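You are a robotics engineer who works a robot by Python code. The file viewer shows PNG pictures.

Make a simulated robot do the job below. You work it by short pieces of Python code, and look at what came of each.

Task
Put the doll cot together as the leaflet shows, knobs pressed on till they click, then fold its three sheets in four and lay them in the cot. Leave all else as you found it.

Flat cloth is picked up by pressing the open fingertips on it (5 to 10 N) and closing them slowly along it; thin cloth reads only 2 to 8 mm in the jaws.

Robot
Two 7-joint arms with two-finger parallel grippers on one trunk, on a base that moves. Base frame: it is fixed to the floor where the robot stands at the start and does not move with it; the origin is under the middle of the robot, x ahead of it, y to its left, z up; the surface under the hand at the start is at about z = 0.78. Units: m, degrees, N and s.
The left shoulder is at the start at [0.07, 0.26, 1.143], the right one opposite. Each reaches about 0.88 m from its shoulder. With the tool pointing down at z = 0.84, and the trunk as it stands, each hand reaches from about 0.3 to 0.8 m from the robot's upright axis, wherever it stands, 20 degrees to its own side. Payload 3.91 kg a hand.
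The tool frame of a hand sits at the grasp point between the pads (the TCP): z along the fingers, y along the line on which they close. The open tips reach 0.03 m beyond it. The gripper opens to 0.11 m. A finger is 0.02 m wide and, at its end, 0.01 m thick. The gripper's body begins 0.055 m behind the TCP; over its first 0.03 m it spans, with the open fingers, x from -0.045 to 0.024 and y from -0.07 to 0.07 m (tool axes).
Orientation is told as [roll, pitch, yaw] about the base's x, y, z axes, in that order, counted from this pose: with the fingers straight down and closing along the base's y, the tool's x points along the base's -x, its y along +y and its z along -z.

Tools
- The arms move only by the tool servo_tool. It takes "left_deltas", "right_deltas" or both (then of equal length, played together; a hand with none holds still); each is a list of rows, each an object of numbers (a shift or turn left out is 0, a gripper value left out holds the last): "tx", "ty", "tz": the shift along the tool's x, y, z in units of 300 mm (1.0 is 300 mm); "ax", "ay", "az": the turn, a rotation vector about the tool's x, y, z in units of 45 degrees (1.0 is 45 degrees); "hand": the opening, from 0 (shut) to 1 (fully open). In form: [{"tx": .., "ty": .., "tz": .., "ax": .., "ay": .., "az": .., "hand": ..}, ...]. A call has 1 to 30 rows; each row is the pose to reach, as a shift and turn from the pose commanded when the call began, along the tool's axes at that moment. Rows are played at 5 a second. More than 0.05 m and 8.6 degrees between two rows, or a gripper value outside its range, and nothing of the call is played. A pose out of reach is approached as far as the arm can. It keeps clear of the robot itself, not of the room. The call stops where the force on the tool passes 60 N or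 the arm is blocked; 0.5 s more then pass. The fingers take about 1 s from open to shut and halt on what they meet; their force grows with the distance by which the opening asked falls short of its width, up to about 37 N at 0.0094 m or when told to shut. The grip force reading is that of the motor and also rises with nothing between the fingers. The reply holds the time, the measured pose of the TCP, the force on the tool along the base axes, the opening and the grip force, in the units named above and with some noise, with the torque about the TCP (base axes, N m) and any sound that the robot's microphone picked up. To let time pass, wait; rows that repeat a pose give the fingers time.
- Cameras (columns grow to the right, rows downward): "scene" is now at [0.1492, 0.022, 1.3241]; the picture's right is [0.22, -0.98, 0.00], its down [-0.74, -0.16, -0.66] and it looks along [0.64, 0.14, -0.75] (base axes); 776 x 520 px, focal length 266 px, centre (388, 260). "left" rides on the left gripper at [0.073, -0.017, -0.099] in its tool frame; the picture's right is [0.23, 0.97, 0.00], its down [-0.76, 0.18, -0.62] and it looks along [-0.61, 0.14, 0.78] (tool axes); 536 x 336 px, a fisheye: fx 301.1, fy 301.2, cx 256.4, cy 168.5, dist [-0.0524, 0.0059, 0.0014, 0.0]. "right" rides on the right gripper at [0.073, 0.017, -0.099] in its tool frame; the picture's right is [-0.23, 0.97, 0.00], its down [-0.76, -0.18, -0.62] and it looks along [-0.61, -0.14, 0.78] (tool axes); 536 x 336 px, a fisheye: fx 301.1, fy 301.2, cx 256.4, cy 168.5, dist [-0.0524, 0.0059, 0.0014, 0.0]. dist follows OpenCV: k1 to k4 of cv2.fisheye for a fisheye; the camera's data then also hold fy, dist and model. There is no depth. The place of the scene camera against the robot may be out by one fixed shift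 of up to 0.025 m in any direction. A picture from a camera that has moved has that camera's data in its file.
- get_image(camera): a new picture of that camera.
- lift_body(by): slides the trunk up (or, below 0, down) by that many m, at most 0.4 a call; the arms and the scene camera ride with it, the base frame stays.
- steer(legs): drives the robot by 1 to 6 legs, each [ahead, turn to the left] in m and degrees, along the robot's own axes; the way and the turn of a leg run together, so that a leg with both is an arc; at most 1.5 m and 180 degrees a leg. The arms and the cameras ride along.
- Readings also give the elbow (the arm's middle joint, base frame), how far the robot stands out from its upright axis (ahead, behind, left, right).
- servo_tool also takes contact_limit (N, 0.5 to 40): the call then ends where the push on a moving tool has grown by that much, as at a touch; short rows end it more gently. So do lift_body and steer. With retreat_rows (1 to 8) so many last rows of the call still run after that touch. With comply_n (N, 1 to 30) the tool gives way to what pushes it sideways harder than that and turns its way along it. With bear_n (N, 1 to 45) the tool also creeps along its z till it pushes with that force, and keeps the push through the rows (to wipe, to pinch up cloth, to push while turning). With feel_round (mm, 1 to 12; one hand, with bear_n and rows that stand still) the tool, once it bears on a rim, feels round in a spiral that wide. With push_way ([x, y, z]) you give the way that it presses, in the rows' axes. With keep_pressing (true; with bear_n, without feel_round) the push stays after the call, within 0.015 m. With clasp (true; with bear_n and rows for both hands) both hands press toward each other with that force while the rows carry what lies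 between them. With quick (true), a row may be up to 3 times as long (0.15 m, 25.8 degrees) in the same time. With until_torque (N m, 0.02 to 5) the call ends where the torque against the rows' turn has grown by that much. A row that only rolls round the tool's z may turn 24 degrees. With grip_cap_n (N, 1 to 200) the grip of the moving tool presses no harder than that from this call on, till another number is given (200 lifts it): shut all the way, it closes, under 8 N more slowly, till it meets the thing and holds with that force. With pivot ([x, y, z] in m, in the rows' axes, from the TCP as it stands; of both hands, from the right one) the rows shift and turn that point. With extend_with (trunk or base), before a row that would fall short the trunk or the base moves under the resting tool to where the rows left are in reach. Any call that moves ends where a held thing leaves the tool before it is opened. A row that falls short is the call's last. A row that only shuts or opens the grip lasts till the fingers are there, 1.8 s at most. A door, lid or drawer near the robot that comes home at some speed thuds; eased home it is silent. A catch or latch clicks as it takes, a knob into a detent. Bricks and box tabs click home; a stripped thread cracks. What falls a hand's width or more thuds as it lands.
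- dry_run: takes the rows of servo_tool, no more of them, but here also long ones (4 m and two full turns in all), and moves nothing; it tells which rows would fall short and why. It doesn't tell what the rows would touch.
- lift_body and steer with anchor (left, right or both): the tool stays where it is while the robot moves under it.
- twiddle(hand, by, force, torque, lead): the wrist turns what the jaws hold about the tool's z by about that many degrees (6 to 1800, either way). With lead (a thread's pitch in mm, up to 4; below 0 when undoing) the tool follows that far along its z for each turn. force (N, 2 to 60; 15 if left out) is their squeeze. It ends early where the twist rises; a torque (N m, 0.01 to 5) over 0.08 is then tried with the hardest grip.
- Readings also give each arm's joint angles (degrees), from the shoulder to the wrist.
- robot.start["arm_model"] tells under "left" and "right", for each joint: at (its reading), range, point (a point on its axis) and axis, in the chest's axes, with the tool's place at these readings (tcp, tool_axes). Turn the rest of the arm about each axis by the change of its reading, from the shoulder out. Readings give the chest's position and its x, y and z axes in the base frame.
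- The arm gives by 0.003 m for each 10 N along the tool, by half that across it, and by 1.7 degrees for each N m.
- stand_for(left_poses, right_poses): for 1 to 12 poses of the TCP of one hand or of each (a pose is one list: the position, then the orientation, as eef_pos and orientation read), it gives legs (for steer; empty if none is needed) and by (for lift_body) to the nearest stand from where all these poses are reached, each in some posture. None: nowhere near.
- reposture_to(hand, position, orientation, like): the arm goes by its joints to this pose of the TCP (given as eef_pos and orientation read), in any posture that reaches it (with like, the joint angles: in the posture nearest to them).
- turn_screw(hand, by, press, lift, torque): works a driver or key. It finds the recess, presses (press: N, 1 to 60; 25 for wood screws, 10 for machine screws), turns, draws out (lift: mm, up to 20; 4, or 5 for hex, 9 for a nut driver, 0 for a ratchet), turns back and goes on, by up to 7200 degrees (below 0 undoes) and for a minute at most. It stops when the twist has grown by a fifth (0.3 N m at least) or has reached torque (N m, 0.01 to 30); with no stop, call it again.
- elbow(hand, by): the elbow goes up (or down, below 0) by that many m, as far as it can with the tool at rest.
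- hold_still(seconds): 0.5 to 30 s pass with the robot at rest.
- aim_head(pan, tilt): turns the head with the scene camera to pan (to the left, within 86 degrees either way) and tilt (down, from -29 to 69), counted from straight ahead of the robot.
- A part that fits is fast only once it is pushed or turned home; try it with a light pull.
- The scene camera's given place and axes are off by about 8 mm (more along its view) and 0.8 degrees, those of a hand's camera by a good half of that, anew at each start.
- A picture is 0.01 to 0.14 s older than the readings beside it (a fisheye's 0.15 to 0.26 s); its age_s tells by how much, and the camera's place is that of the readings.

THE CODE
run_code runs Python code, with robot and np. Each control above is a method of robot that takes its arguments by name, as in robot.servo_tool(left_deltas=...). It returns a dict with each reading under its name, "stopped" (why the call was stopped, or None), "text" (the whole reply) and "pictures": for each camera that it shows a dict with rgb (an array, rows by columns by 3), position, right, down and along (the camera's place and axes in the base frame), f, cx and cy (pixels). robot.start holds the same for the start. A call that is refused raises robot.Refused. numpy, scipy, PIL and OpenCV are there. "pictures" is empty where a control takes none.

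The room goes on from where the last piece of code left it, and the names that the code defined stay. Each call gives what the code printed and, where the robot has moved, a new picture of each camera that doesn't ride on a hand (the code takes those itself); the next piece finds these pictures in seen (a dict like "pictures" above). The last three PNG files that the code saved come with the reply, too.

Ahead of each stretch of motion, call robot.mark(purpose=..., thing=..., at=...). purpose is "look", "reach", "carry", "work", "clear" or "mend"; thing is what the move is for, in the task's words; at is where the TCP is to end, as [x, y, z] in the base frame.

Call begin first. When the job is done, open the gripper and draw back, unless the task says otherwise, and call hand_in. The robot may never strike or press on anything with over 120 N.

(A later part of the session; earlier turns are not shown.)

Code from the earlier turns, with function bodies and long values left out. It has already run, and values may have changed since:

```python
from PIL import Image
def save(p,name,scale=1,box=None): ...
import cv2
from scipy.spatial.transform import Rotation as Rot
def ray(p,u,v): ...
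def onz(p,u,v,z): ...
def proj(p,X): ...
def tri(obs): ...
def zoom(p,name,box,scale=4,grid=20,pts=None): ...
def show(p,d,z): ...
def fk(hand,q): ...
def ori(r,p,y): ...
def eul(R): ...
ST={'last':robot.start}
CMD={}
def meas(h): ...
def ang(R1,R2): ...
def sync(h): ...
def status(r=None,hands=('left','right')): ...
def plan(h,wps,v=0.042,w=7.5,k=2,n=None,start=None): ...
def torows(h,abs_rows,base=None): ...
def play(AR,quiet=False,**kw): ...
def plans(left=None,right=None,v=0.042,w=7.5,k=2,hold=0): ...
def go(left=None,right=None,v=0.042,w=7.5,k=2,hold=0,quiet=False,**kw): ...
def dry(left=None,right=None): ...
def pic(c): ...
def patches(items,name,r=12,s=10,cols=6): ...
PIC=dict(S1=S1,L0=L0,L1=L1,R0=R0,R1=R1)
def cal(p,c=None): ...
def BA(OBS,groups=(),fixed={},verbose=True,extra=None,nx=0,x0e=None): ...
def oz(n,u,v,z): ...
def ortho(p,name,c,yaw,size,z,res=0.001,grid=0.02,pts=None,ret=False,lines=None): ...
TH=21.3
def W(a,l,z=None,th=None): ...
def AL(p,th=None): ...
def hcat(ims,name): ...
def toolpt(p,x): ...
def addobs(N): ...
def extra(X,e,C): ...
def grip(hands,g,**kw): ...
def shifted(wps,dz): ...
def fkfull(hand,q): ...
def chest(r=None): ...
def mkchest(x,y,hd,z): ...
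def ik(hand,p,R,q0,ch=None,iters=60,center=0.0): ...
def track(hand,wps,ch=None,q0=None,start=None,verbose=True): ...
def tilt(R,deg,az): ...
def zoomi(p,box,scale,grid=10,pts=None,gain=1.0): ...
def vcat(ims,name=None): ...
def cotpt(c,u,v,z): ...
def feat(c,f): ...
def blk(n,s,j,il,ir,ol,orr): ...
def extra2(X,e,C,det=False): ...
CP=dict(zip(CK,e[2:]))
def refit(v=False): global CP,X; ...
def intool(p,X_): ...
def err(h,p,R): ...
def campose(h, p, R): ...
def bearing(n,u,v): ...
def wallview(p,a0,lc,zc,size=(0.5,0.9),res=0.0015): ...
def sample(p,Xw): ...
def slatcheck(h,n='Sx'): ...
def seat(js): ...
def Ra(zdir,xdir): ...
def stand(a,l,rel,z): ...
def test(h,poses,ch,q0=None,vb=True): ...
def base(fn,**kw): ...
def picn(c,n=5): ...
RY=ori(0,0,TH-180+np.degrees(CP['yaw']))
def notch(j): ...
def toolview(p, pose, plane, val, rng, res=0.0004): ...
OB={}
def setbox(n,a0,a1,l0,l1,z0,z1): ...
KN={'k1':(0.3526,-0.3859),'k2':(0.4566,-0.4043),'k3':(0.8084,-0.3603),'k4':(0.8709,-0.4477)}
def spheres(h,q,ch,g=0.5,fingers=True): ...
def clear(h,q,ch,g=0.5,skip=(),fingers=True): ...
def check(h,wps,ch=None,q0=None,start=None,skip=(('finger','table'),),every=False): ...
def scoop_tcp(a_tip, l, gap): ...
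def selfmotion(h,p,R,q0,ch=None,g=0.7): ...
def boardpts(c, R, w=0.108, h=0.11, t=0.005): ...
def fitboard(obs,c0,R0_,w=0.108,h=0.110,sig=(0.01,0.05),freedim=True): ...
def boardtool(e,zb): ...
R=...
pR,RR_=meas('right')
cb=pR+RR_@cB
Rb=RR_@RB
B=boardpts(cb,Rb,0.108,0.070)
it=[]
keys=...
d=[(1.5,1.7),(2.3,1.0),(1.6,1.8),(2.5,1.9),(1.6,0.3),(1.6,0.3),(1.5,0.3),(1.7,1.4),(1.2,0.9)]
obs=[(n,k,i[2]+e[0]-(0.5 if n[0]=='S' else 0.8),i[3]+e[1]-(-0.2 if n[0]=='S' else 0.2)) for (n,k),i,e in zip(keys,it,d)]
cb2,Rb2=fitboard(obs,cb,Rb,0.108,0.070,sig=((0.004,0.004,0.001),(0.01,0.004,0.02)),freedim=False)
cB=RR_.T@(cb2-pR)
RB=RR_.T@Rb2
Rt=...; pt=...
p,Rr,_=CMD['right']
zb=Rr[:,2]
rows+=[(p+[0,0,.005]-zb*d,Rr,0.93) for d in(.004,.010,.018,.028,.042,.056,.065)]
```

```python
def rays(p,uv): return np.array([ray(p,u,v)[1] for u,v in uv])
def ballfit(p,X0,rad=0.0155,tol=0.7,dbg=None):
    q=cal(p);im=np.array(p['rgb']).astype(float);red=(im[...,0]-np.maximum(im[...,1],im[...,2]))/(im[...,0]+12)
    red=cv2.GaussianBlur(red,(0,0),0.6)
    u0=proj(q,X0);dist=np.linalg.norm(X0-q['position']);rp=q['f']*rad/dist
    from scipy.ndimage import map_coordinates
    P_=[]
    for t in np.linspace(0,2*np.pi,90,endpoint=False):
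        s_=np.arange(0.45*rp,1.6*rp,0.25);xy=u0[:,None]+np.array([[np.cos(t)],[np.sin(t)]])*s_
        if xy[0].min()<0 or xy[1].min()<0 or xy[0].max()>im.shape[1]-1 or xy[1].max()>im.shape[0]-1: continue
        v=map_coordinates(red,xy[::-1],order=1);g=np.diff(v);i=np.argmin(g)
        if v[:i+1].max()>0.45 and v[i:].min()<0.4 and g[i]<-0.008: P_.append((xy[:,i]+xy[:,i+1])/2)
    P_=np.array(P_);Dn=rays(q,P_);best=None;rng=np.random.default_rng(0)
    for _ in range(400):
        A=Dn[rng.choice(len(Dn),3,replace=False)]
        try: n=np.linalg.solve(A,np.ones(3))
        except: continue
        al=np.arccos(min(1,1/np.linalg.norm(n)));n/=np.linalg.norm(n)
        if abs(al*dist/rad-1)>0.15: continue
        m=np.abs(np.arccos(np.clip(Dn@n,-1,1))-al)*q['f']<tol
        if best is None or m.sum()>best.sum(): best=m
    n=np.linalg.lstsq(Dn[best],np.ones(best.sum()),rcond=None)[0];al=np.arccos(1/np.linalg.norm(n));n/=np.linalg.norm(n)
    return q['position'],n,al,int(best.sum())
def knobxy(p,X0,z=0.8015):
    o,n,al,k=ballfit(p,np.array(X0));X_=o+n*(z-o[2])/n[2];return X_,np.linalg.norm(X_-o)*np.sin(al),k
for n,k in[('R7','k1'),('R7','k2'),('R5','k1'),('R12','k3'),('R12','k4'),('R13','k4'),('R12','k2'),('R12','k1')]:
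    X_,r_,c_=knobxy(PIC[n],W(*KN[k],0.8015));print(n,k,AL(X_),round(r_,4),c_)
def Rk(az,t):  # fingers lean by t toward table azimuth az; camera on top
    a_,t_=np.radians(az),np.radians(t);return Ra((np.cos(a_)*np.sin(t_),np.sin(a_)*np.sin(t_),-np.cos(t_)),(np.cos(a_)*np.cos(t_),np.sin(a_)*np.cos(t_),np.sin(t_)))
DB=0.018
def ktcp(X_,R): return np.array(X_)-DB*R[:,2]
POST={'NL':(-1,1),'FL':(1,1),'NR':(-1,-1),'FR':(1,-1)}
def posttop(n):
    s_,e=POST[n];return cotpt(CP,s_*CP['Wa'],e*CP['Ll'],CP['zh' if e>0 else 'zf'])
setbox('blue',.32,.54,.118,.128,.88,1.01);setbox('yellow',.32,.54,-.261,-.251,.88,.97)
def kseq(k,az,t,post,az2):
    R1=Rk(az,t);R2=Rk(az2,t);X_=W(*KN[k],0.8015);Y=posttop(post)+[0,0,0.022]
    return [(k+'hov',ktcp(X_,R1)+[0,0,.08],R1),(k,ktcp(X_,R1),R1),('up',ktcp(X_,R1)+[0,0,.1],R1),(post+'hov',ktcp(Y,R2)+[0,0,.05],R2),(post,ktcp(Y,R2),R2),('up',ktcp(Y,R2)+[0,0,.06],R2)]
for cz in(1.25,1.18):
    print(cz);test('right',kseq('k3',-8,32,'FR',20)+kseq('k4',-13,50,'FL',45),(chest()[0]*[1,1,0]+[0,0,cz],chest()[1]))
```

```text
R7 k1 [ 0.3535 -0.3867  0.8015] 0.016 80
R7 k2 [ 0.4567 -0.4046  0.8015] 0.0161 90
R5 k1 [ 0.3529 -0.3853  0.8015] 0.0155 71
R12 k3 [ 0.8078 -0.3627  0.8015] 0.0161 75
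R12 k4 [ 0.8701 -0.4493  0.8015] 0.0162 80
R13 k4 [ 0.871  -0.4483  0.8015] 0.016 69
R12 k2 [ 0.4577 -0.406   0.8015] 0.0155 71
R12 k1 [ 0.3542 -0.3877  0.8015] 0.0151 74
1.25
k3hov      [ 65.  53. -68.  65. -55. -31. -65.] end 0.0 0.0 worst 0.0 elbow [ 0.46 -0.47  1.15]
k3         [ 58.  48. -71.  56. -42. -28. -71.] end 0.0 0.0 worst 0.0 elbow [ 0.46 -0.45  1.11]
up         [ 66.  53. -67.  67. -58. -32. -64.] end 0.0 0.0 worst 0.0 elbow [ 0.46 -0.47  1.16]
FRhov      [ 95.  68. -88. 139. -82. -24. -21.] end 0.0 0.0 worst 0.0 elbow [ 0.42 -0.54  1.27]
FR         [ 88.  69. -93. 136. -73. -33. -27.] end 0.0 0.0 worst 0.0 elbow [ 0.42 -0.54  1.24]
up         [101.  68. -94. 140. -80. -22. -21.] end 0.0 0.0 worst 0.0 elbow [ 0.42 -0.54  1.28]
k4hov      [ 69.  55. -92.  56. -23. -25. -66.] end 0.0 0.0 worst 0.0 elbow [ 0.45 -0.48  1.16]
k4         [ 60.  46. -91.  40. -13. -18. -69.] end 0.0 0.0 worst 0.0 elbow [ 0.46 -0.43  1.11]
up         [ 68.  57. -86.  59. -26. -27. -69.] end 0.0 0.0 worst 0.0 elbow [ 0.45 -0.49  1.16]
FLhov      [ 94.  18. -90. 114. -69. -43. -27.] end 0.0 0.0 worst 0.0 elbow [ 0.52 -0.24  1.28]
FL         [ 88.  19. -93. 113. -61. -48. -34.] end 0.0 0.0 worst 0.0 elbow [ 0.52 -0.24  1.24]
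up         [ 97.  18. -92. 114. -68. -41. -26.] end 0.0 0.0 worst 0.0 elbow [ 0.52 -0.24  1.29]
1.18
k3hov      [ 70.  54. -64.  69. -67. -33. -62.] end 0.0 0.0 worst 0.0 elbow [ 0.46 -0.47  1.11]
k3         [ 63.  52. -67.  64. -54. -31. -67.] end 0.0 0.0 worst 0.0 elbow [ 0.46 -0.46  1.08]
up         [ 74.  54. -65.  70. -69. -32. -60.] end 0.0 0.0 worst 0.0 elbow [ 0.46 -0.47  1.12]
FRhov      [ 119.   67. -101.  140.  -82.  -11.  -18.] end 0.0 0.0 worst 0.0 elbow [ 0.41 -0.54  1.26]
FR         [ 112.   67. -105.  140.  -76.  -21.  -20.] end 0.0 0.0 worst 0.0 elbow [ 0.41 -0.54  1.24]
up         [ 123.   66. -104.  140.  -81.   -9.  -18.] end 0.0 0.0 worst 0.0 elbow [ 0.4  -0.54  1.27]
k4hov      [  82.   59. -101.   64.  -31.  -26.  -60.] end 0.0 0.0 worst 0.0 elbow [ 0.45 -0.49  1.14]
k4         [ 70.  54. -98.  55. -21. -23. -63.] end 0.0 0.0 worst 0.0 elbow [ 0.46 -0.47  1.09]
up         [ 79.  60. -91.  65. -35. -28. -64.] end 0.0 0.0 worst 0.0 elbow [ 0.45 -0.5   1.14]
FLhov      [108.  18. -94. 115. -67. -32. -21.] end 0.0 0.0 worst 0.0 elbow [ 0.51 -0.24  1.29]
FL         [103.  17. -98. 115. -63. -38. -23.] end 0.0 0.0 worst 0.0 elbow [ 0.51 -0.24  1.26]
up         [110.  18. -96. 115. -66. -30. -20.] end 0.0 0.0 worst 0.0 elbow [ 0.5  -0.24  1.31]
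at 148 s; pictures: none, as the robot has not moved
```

```python
KN.update(k3=(0.808,-0.3615),k4=(0.8705,-0.4488))
sync('right');R1=Rk(-8,32);X_=W(*KN['k3'],0.8015)
R=[(W(0.47,-0.38,0.98),Ra((0.4,0.6,-0.7),(1,0,0)),0.7),(W(0.70,-0.37,0.93),R1,0.55),(ktcp(X_,R1)-0.055*R1[:,2],R1)]
check('right',R);dry(right=R)
robot.mark(purpose='reach',thing='knob',at=ktcp(X_,R1).tolist())
go(right=R)
PIC['R28']=picn('right',4);X_,r_,c_=knobxy(PIC['R28'],X_);print(AL(X_),r_,c_)
save(PIC['R28'],'r.png',2)
```

```text
right min clearance ((0.033, 'finger', 'k3'), 16) worst ik 0.0 end (0.033, 'finger', 'k3') [ 47.  51. -45.  71. -55. -42. -73.]
17 rows: every row is in reach
t 151.7 stopped: None base [0.0099, -0.0543, 40.7] chest z 1.2509
  right [0.8473, -0.0537, 0.8634] [-0.2, 31.9, -167.0] F [-1.2, 0.4, 0.7] T [-0.06, -0.15, -0.11] w 0.0608 gf 0.1 q [47.9, 51.6, -45.9, 70.7, -55.4, -40.9, -72.6] el [0.573, -0.288, 1.098]
  >> right joints allow a turn about the tool's z of: [360.0, -120.0]
[ 0.8102 -0.3603  0.8015] 0.01596448727642106 85
at 152 s; pictures: scene, r.png
```

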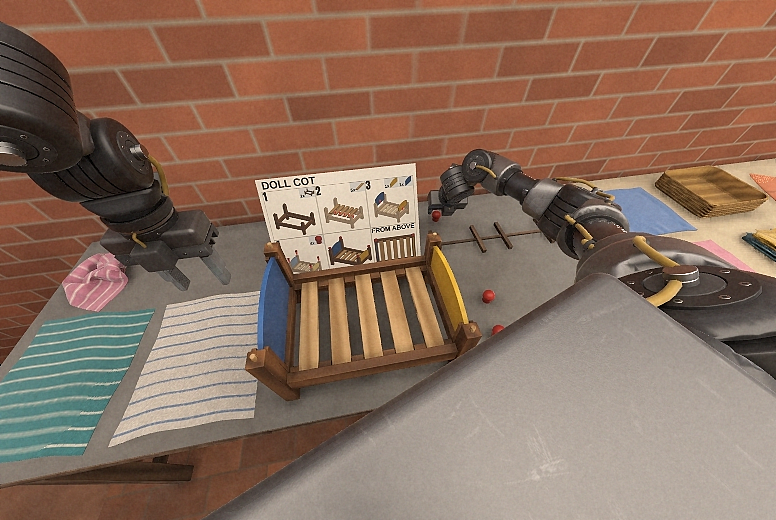

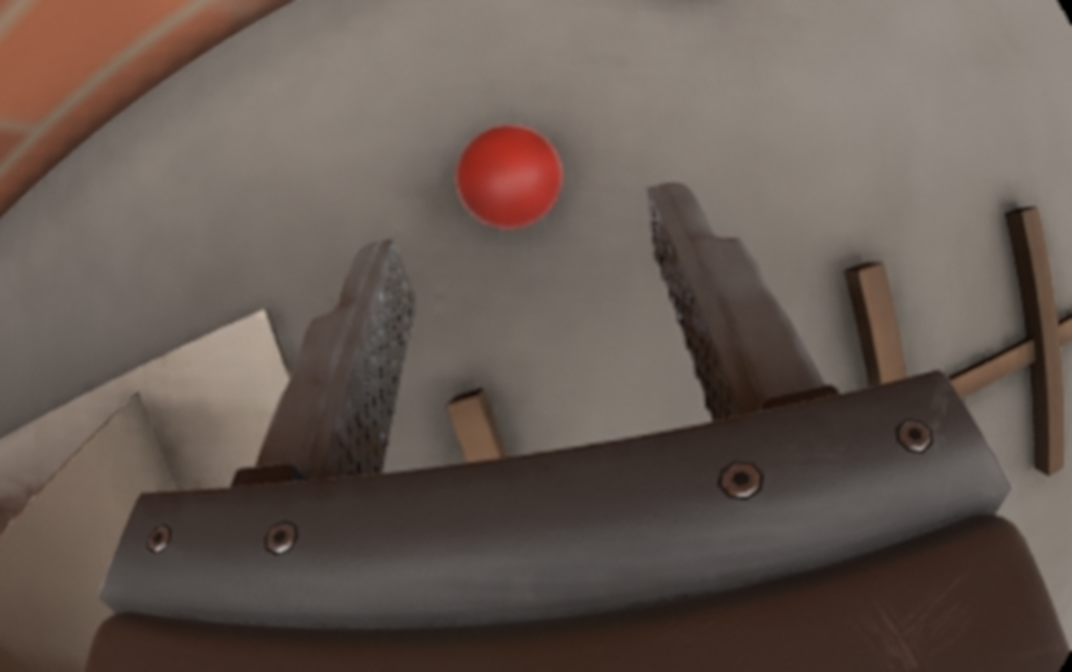

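```python
KH={}
def takeknob(h,X_,R1):
    sync(h);p=ktcp(X_,R1)
    go(**{h:[(p,R1)]},v=0.022,k=1.5,quiet=True);err(h,p,R1)
    pk=picn(h,2);Y,r_,c_=knobxy(pk,X_);t=intool(meas(h),Y);print('ball in tool',t,r_,c_)
    if abs(t[0])<0.003 and abs(t[1])<0.005:
        grip([h],0.0,grip_cap_n=200);pk=picn(h,3)
        KH['R']=meas(h)[1];KH['p']=meas(h)[0];inhand(h,pk,Y)
    save(pk,'r.png',2);return pk
def inhand(h,pk,X0=None):
    m=meas(h)
    if X0 is None: X0=m[0]+m[1]@KH['c']
    o,n,al,k=ballfit(pk,X0);o=intool(m,o);n=m[1].T@n
    if 'z' in KH and KH.get('lock'): pass
    if X0 is not None and abs(X0[2]-0.8015)<1e-6:
        Y=knobxy(pk,X0)[0];c=intool(m,Y);KH['c']=c;KH['n0']=n;KH['d']=np.linalg.norm(c-o)
    else:
        c=o+n*KH['d'];print('slip mm',((c-KH['c'])*1000).round(1),'size',round(np.sin(al)*KH['d'],4))
    print('ball in hand',c,'inl',k);return c
pk=takeknob('right',X_,R1)
```

```text
right err a,l,z mm [ 0.1  0.1 -0.8] rot [ 0.17  0.04 -0.19]
ball in tool [-0.      0.0004  0.0171] 0.015535140121885966 81
t 154.1 stopped: None base [0.0099, -0.0543, 40.7] chest z 1.2509
  right [0.8766, -0.0434, 0.8169] [-0.2, 32.0, -167.0] F [-1.7, -0.2, 1.3] T [-0.03, -0.2, -0.1] w 0.0308 gf 37.1 q [49.7, 45.6, -50.3, 54.8, -44.0, -35.1, -84.2] el [0.573, -0.249, 1.084]
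  >> right joints allow a turn about the tool's z of: [360.0, -140.0]
ball in hand [-0.0006  0.0009  0.0178] inl 76
at 154 s; pictures: scene, r.png
```

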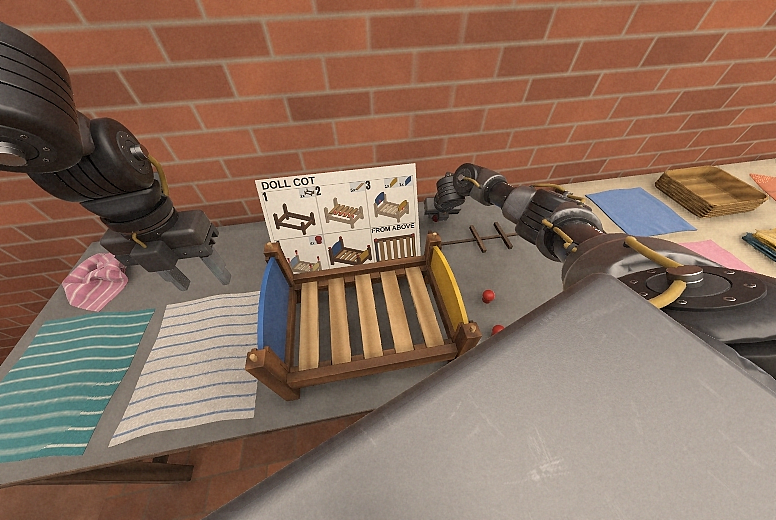

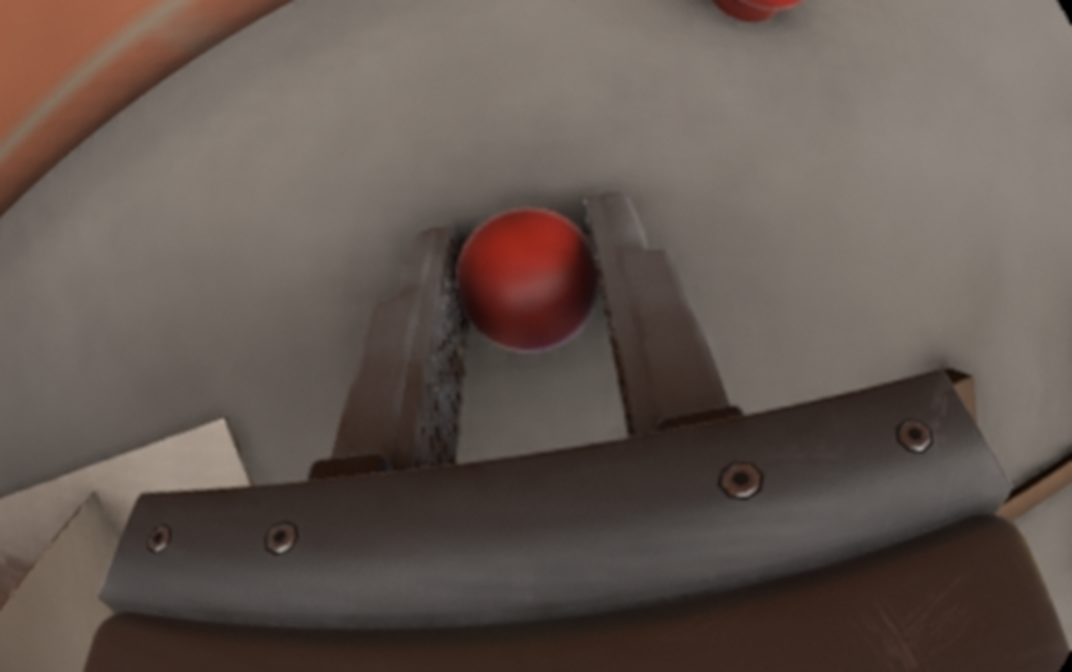

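```python
def placeR(daz): return Rot.from_euler('z',daz,degrees=True).as_matrix()@KH['R']
def kt(Y,R): return np.array(Y)-R@KH['c']
sync('right');R2=placeR(28);Y=posttop('FR')+[0,0,0.022]
p=CMD['right'][0];hov=Y+W(-0.026,-0.010,0.028)
R=[(p+W(-0.02,0,0.09),),(kt(W(0.60,-0.345,1.02),R2),R2),(kt(hov,R2),R2)]
check('right',R+[(kt(Y+[0,0,.02],R2),),(kt(Y,R2),)],skip=(('finger','table'),('finger','k3'),('finger','FR')));dry(right=R+[(kt(Y+[0,0,.02],R2),),(kt(Y,R2),)])
del OB['k3']
robot.mark(purpose='carry',thing='knob',at=kt(Y,R2).tolist())
go(right=R,v=0.036)
def pegview(h,post,name='a.png'):
    pk=picn(h,4);PIC['pk']=pk;inhand(h,pk);T=posttop(post);q=cal(pk)
    im1=ortho(pk,None,T,TH,(0.06,0.06),T[2]+CP['peg'],res=0.0001,grid=0.005,pts=[T])
    sq=[feat(CP,('t',*POST[post],a,b)) for a,b in((-1,-1),(-1,1),(1,1),(1,-1),(-1,-1))]
    im2=ortho(pk,None,T,TH,(0.06,0.06),T[2],res=0.0001,grid=0.005,lines=[sq])
    S=picn('scene',4);u,v=proj(cal(S),T);im3=zoomi(S,(int(u)-25,int(v)-40,int(u)+35,int(v)+20),10,grid=0)
    hcat([im1,im2,im3],name);print('post',AL(T));return pk
pk=pegview('right','FR')
```

```text
right min clearance ((0.009, 'finger', 'yellow'), 13) worst ik 0.0 end (0.009, 'finger', 'yellow') [ 81.  68. -83. 136. -77. -33. -27.]
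14 rows: every row is in reach
t 157.6 stopped: None base [0.0099, -0.0543, 40.7] chest z 1.2531
  right [0.5846, -0.0601, 1.0211] [0.1, 31.6, -138.7] F [-0.9, -0.2, 0.5] T [-0.01, -0.11, -0.07] w 0.0308 gf 37.3 q [84.4, 69.6, -80.8, 143.7, -84.2, -28.2, -18.9] el [0.581, -0.362, 1.243]
  >> right joints allow a turn about the tool's z of: [0.0, 0.0]
slip mm [-0.4  0.1 -0.2] size 0.0156
ball in hand [-0.0009  0.001   0.0176] inl 75
post [ 0.5564 -0.2562  0.9573]
at 158 s; pictures: scene, a.png
```

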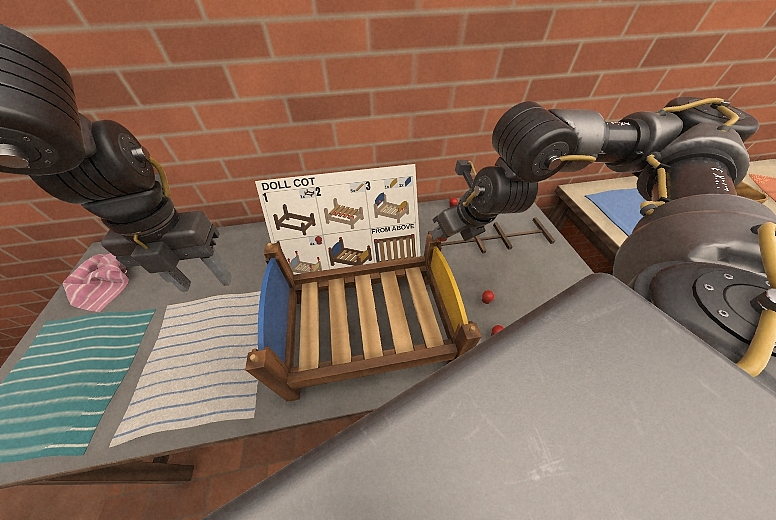

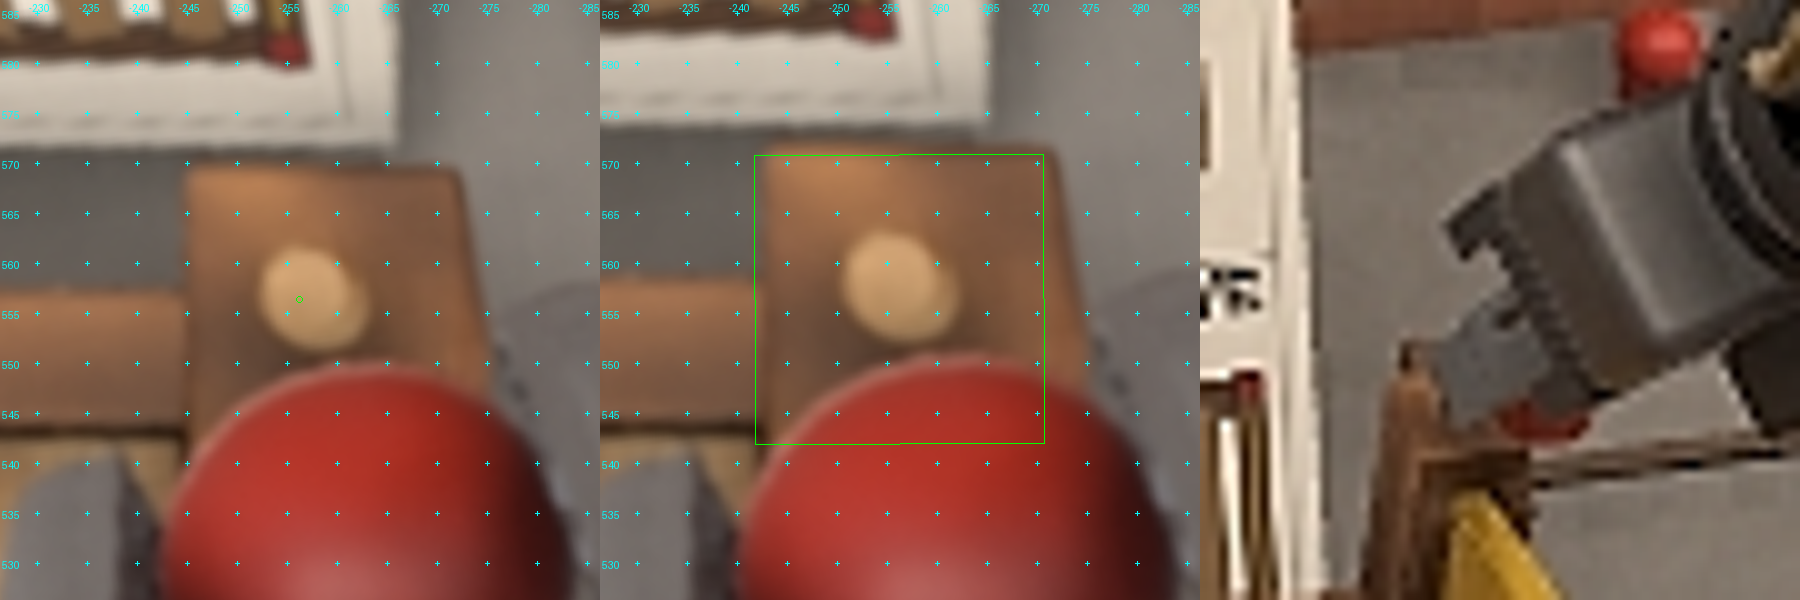

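```python
def setknob(h,post,R2,da=0,dl=0,c=None):
    if c is not None: KH['c']=np.array(c)
    Y=posttop(post)+W(da,dl,0.022);KH['Y']=Y;KH['R2']=R2
    sync(h);go(**{h:[(kt(Y+[0,0,0.024],R2),R2),(kt(Y+[0,0,0.016],R2),R2)]},v=0.015,k=1.5,quiet=True);err(h,kt(Y+[0,0,0.016],R2),R2)
    KH['f0']=np.array(ST['last'][h+'_wrist_force']);sync(h)
    robot.mark(purpose='work',thing='knob',at=kt(Y,R2).tolist())
    go(**{h:[(kt(Y+[0,0,0.013],R2),R2),(kt(Y+[0,0,-0.002],R2),R2)]},v=0.003,k=0,contact_limit=6);err(h,kt(Y,R2),R2);print('dF',np.array(ST['last'][h+'_wrist_force'])-KH['f0'])
def knobview(h,post):
    pk=picn(h,2);inhand(h,pk);T=posttop(post);S=picn('scene',4);u,v=proj(cal(S),T)
    hcat([Image.fromarray(pk['rgb']).resize((804,504)),zoomi(S,(int(u)-25,int(v)-30,int(u)+35,int(v)+20),10,grid=0)],'a.png')
setknob('right','FR',R2,0.0008,-0.0008,[-0.0009,0.001,0.0176]);knobview('right','FR')
```

```text
right err a,l,z mm [-1.2  0.2  0.8] rot [ 0.13 -0.28  0.05]
t 160.7 stopped: stopped in row 7 (right hand): the force on the tool changed by as much as was asked; the commanded pose now lies on the row's line, as far along as the tool got base [0.0099, -0.0543, 40.7] chest z 1.252
  right [0.6057, -0.042, 0.9982] [-0.4, 31.9, -139.0] F [-0.7, 0.2, 1.6] T [-0.05, -0.12, -0.07] w 0.0308 gf 37.3 q [88.0, 68.7, -92.0, 136.1, -73.3, -32.1, -27.7] el [0.584, -0.356, 1.245]
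  >> right joints allow a turn about the tool's z of: [200.0, -140.0] | stopped in row 7 (right hand): the force on the tool changed by as much as was asked; the commanded pose now lies on the row's line, as far along as the tool got
right err a,l,z mm [ 0.2 -0.1  3.5] rot [0.06 0.19 0.11]
dF [0.5 0.2 0.7]
slip mm [-0.1 -0.3 -0.2] size 0.0156
ball in hand [-0.001   0.0007  0.0174] inl 70
at 161 s; pictures: scene, a.png
```

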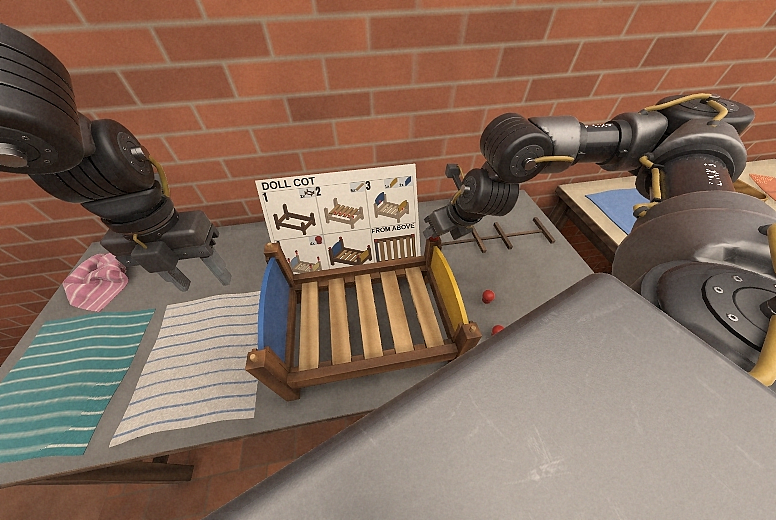

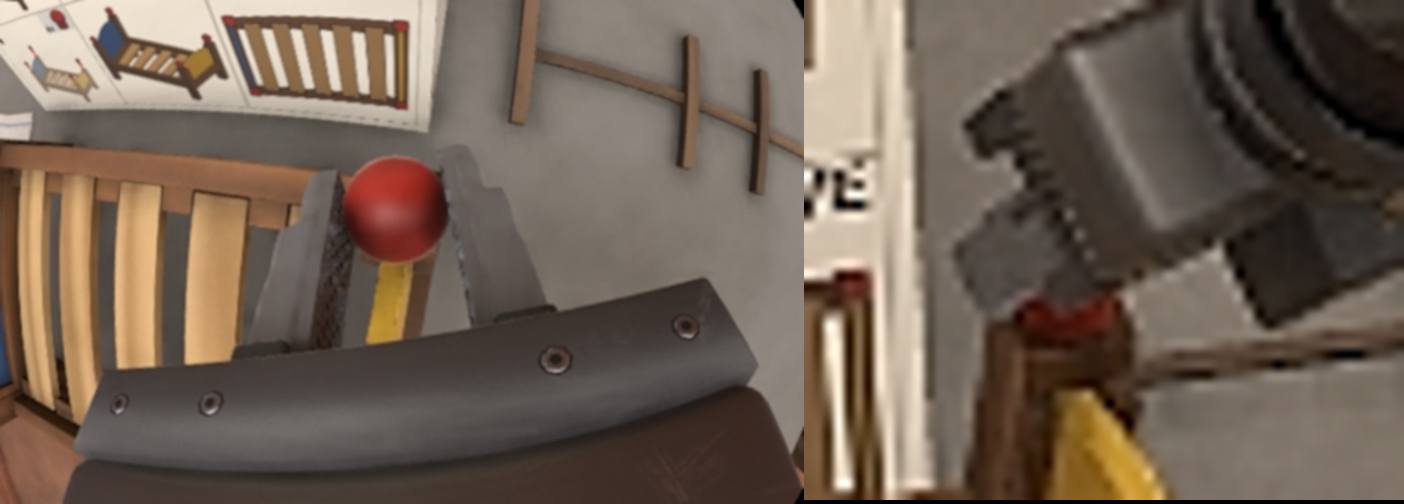

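```python
def press(h,F):
    R2=KH['R2'];p0=kt(KH['Y'],R2);z=R2[:,2];Fv=np.array([0,0,-F]);al=Fv@z
    d=z*al*0.0003+(Fv-z*al)*0.00015
    r=go(**{h:[(p0+d,R2)]},v=0.002,k=1,hold=2);err(h,p0,R2);print('dF',np.array(r[h+'_wrist_force'])-KH['f0']);return r
r=press('right',22)
```

```text
t 162.4 stopped: None base [0.0099, -0.0543, 40.7] chest z 1.2522
  right [0.6055, -0.0422, 0.9969] [-0.2, 32.8, -139.0] F [1.0, -4.1, 20.9] T [-0.07, -0.25, -0.1] w 0.0308 gf 37.1 q [87.1, 68.8, -91.9, 136.1, -72.5, -33.7, -28.2] el [0.583, -0.357, 1.243]
  >> right joints allow a turn about the tool's z of: [200.0, -140.0] | heard: snap
right err a,l,z mm [-0.1 -0.2  2.2] rot [ 0.52 -0.6  -0.  ]
dF [ 2.2 -4.1 20. ]
at 162 s; pictures: scene
```

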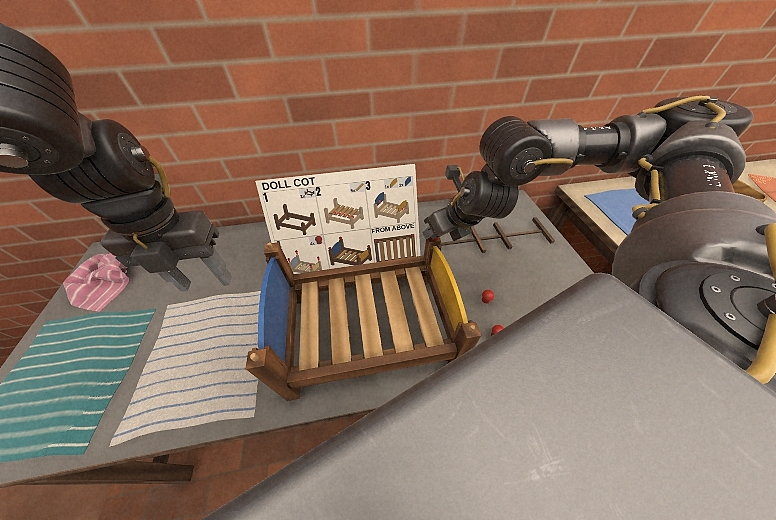

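```python
def pull(h,up=0.0016):
    R2=KH['R2'];p0=kt(KH['Y'],R2);zs=meas(h)[0][2]
    r=go(**{h:[(np.array([p0[0],p0[1],zs+up]),R2)]},v=0.003,k=1,hold=3);err(h,p0,R2);dF=np.array(r[h+'_wrist_force'])-KH['f0'];print('dF',dF);return dF
dF=pull('right');knobview('right','FR')
```

```text
t 163.5 stopped: None base [0.0099, -0.0543, 40.7] chest z 1.2521
  right [0.6057, -0.0421, 0.9969] [-0.1, 32.2, -139.1] F [0.4, -3.8, 17.3] T [0.07, -0.25, -0.05] w 0.0308 gf 37.1 q [87.4, 68.5, -92.0, 135.8, -73.2, -32.9, -27.6] el [0.584, -0.355, 1.244]
  >> right joints allow a turn about the tool's z of: [200.0, -140.0]
right err a,l,z mm [ 0.2 -0.2  2.2] rot [ 0.07 -0.21 -0.15]
dF [ 1.6 -3.8 16.4]
slip mm [-0.1 -0.3 -0.1] size 0.0156
ball in hand [-0.001   0.0007  0.0175] inl 69
at 164 s; pictures: scene, a.png
```

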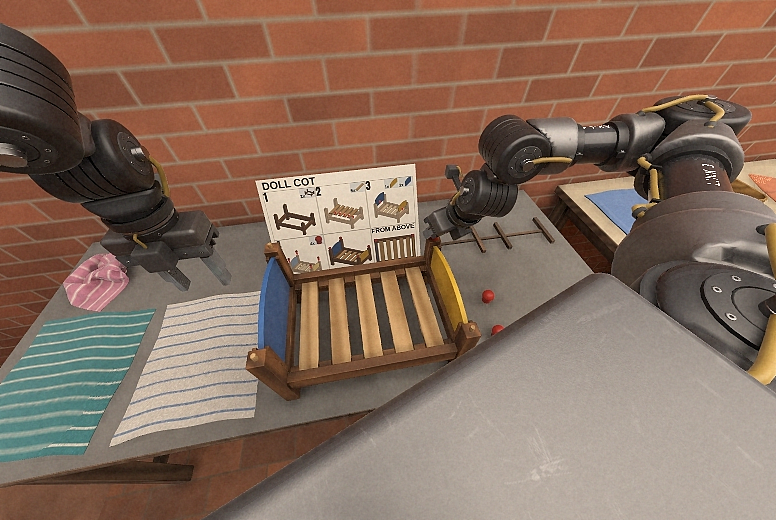

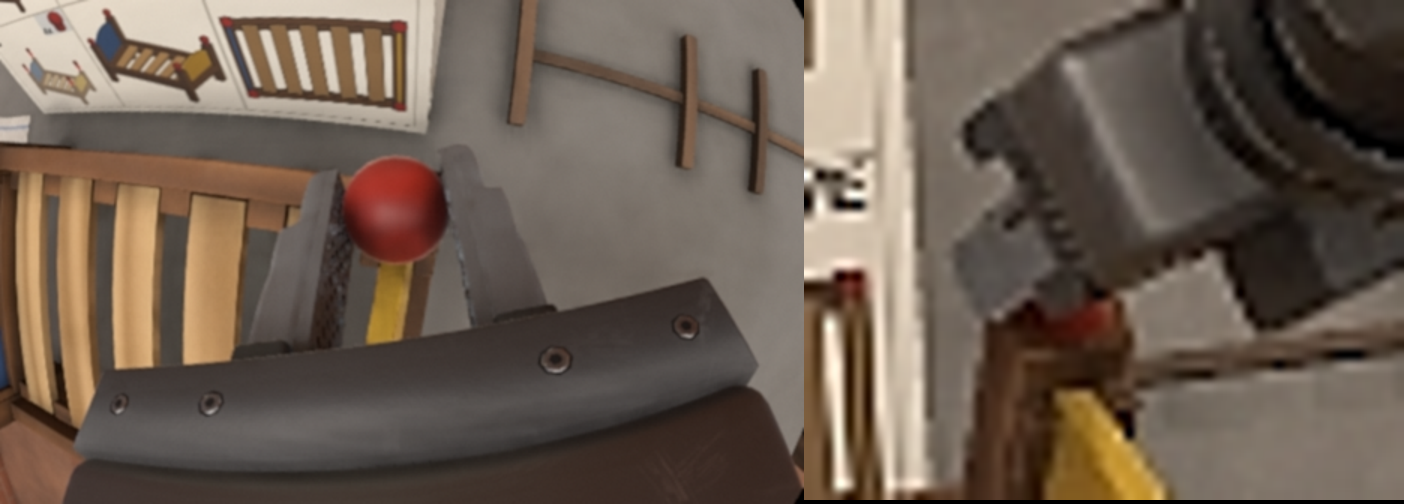

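```python
def play(AR,quiet=False,nosync=False,**kw):
    N=len(next(iter(AR.values()))); nch=int(np.ceil(N/30)); cs=int(np.ceil(N/nch))
    for i in range(0,N,cs):
        args={h+'_deltas':torows(h,a[i:i+cs]) for h,a in AR.items()}
        r=robot.servo_tool(**args,**kw); ST['last']=r
        for h,a in AR.items():
            CMD[h]=list(a[i:i+cs][-1]); p,R=meas(h)
            if r['stopped'] or (not nosync and ('bear_n' in kw or 'comply_n' in kw or np.linalg.norm(p-CMD[h][0])>0.008 or ang(R,CMD[h][1])>3)):
                sync(h)
        if r['stopped']: break
    if not quiet or r['stopped'] or 'heard' in r['text'] or 'short' in r['text']: status(r,list(AR))
    return r
hz=KH['R2'][:,2]*[1,1,0];hz/=np.linalg.norm(hz)
r=go(right=[(CMD['right'][0]+[0,0,0.0078]-0.0015*hz,)],v=0.003,k=1,hold=3,nosync=True);err('right',kt(KH['Y'],R2),R2);print('dF',np.array(r['right_wrist_force'])-KH['f0'])
```

```text
t 165.0 stopped: None base [0.0099, -0.0543, 40.7] chest z 1.252
  right [0.6058, -0.042, 0.997] [-0.1, 31.5, -139.1] F [1.1, -1.7, -1.7] T [-0.03, -0.18, -0.09] w 0.0308 gf 36.9 q [87.9, 68.1, -91.9, 136.1, -74.3, -32.0, -26.6] el [0.585, -0.352, 1.245]
  >> right joints allow a turn about the tool's z of: [190.0, -140.0]
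right err a,l,z mm [ 0.3 -0.2  2.3] rot [-0.39  0.32 -0.15]
dF [ 2.3 -1.7 -2.6]
at 165 s; pictures: scene
```

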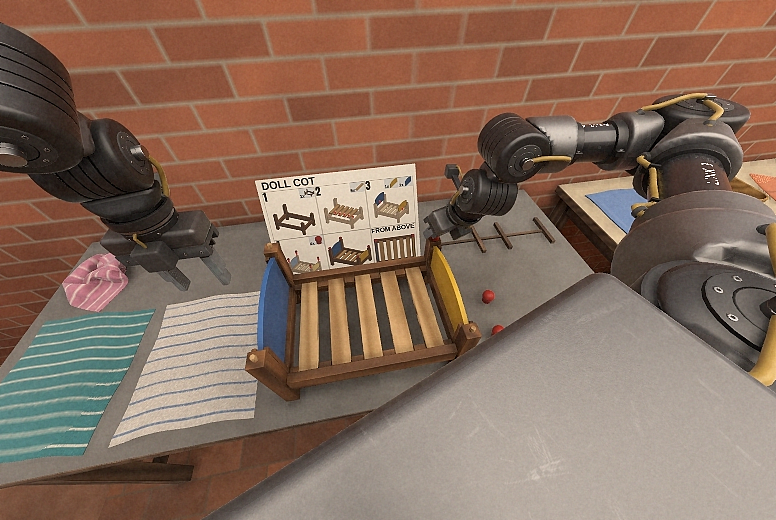

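```python
def leave(h):
    robot.mark(purpose='clear',thing='knob',at=(meas(h)[0]+[0,0,0.05]).tolist());grip([h],0.5,quiet=True);sync(h)
    p,Rr,_=CMD[h];return [(p-0.025*Rr[:,2]+[0,0,0.028],)]
R=leave('right');OB['FR'][1][2]=0.998
R1=Rk(-13,46);X_=W(*KN['k4'],0.8015)
R+=[(W(0.62,-0.37,1.02),Rk(5,38),0.55),(W(0.78,-0.43,0.89),R1),(ktcp(X_,R1)-0.055*R1[:,2],R1)]
check('right',R+[(ktcp(X_,R1),R1)],skip=(('finger','table'),('finger','k4'),('finger','FR')));dry(right=R+[(ktcp(X_,R1),R1)])
robot.mark(purpose='reach',thing='knob',at=ktcp(X_,R1).tolist())
go(right=R)
pk=picn('right',4);X_,r_,c_=knobxy(pk,X_);print(AL(X_),r_,c_)
save(pk,'r.png',2)
```

```text
right min clearance ((0.026, 'finger', 'yellow'), 0) worst ik 0.0 end (0.038, 'finger', 'wall') [ 63.  45. -95.  36. -18. -13. -66.]
15 rows: every row is in reach
t 169.0 stopped: None base [0.0099, -0.0543, 40.7] chest z 1.2519
  right [0.9217, -0.1104, 0.8524] [0.4, 45.7, -171.4] F [-1.9, 0.6, 0.8] T [-0.05, -0.17, -0.19] w 0.0589 gf 0.0 q [73.2, 55.5, -109.0, 62.6, -21.1, -24.5, -53.4] el [0.598, -0.283, 1.173]
  >> right joints allow a turn about the tool's z of: [360.0, -140.0]
[ 0.8723 -0.4473  0.8015] 0.016244882667434384 72
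at 169 s; pictures: scene, r.png
```

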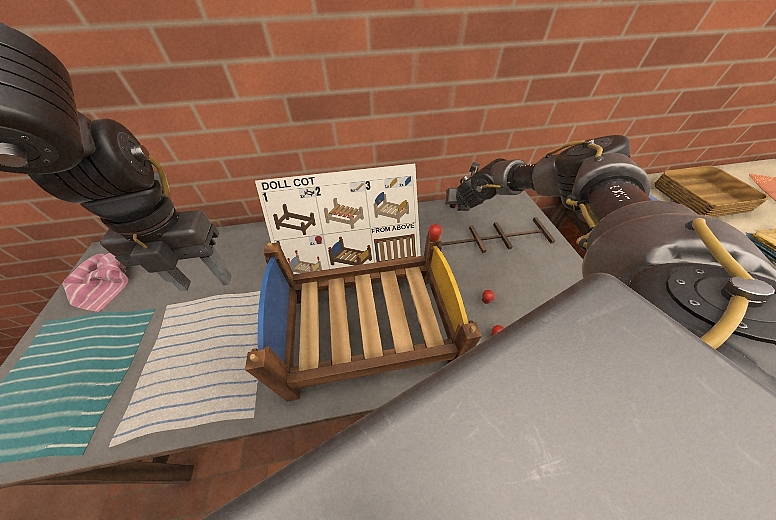

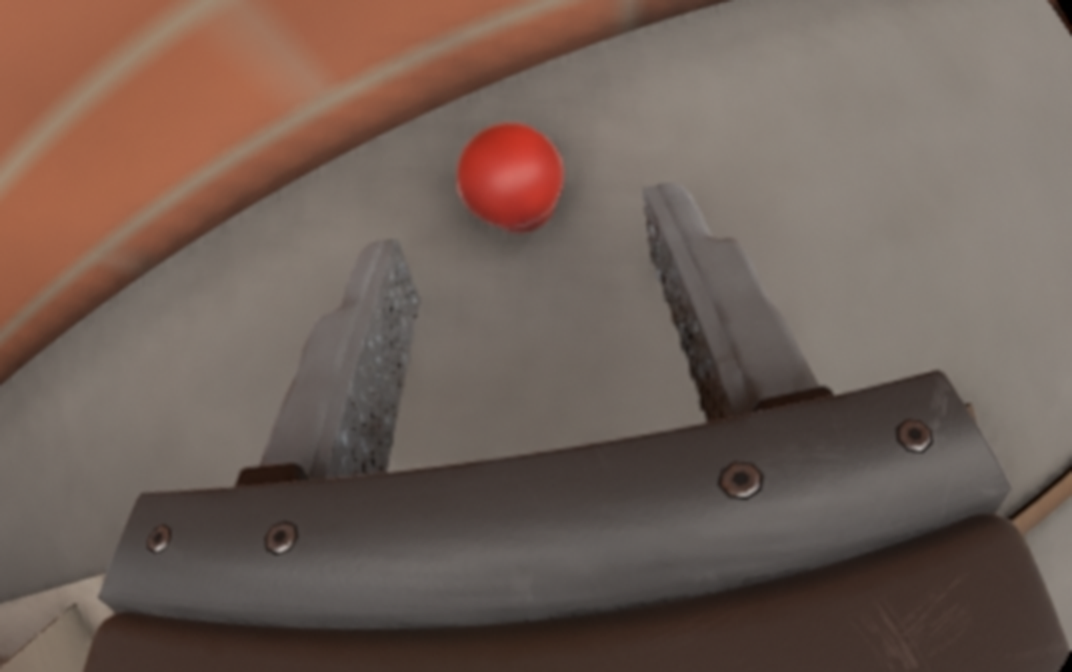

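```python
pk=takeknob('right',X_,R1);del OB['k4']
sync('right');sync('left');R2=placeR(63);Y=posttop('FL')+[0,0,0.024]
p=CMD['right'][0];hov=Y+W(-0.019,-0.022,0.026)
R=[(p+W(-0.04,0,0.08),),(kt(W(0.66,-0.37,1.04),placeR(20)),placeR(20)),(kt(W(0.60,-0.22,1.075),placeR(42)),placeR(42)),(kt(W(0.55,0.03,1.06),R2),R2),(kt(hov,R2),R2)]
L=[(W(0.42,0.34,1.06),RY)]
check('right',R+[(kt(Y+[0,0,.02],R2),),(kt(Y,R2),)],skip=(('finger','table'),('finger','FL')));dry(right=R+[(kt(Y+[0,0,.02],R2),),(kt(Y,R2),)],left=L)
```

```text
right err a,l,z mm [ 0.4  1.2 -0.2] rot [ 0.29 -0.06  0.09]
ball in tool [-0.0003  0.002   0.0174] 0.01634184181029069 74
t 171.2 stopped: None base [0.0099, -0.0543, 40.7] chest z 1.2519
  right [0.9619, -0.1009, 0.8136] [-0.5, 46.2, -172.0] F [-1.9, 0.6, 1.5] T [-0.07, -0.15, -0.2] w 0.0308 gf 36.9 q [66.4, 43.7, -108.4, 36.1, -16.2, -10.5, -55.2] el [0.593, -0.214, 1.125]
  >> right joints allow a turn about the tool's z of: [360.0, -140.0]
ball in hand [0.0001 0.0008 0.0176] inl 57
right min clearance ((0.006, 'finger', 'blue'), 22) worst ik 0.0 end (0.006, 'finger', 'blue') [ 90.  21. -95. 111. -57. -40. -41.]
23 rows: every row is in reach
at 171 s; pictures: scene, r.png
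```

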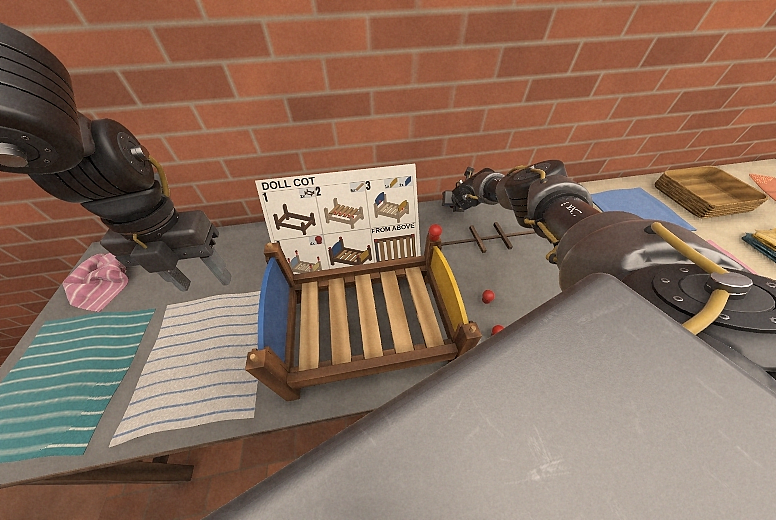

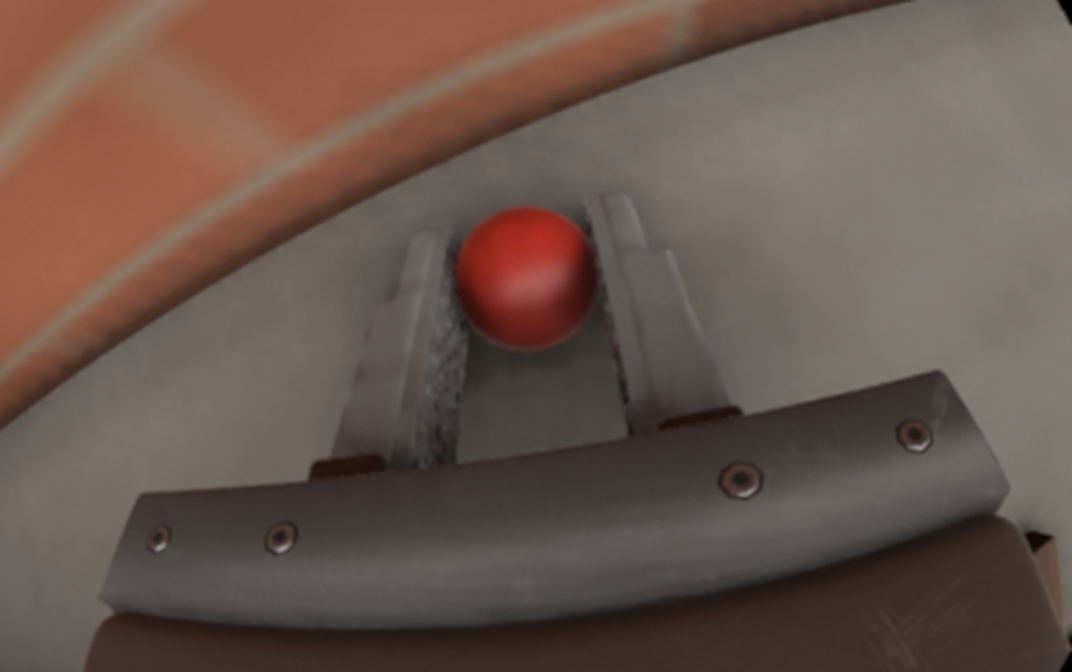

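```python
CP['zh']=0.9992;CP['zf']=0.9595;CP['peg']=0.0095
robot.mark(purpose='carry',thing='knob',at=kt(Y,R2).tolist())
go(right=R,left=L,v=0.04)
pk=pegview('right','FL')
```

```text
t 176.3 stopped: None base [0.0099, -0.0543, 40.7] chest z 1.2505
  left [0.2679, 0.4693, 1.0602] [0.0, -0.2, -158.7] F [0.0, -0.3, 0.0] T [0.04, 0.0, 0.01] w 0.0546 gf 0.0 q [119.6, 25.6, -125.7, 102.3, -63.2, 21.5, -36.1] el [0.043, 0.501, 1.409]
  right [0.4596, 0.2788, 1.058] [-0.4, 45.9, -108.9] F [-1.0, -0.2, 1.1] T [-0.1, -0.07, -0.07] w 0.0308 gf 37.4 q [98.1, 21.4, -99.3, 118.3, -58.9, -37.4, -30.9] el [0.58, -0.054, 1.297]
  >> left joints allow a turn about the tool's z of: [140.0, -210.0] | right joints allow a turn about the tool's z of: [210.0, -150.0]
slip mm [-1.  -0.8 -0.7] size 0.0161
ball in hand [-0.0009 -0.      0.0169] inl 56
post [0.556  0.1235 0.9992]
at 176 s; pictures: scene, a.png
```

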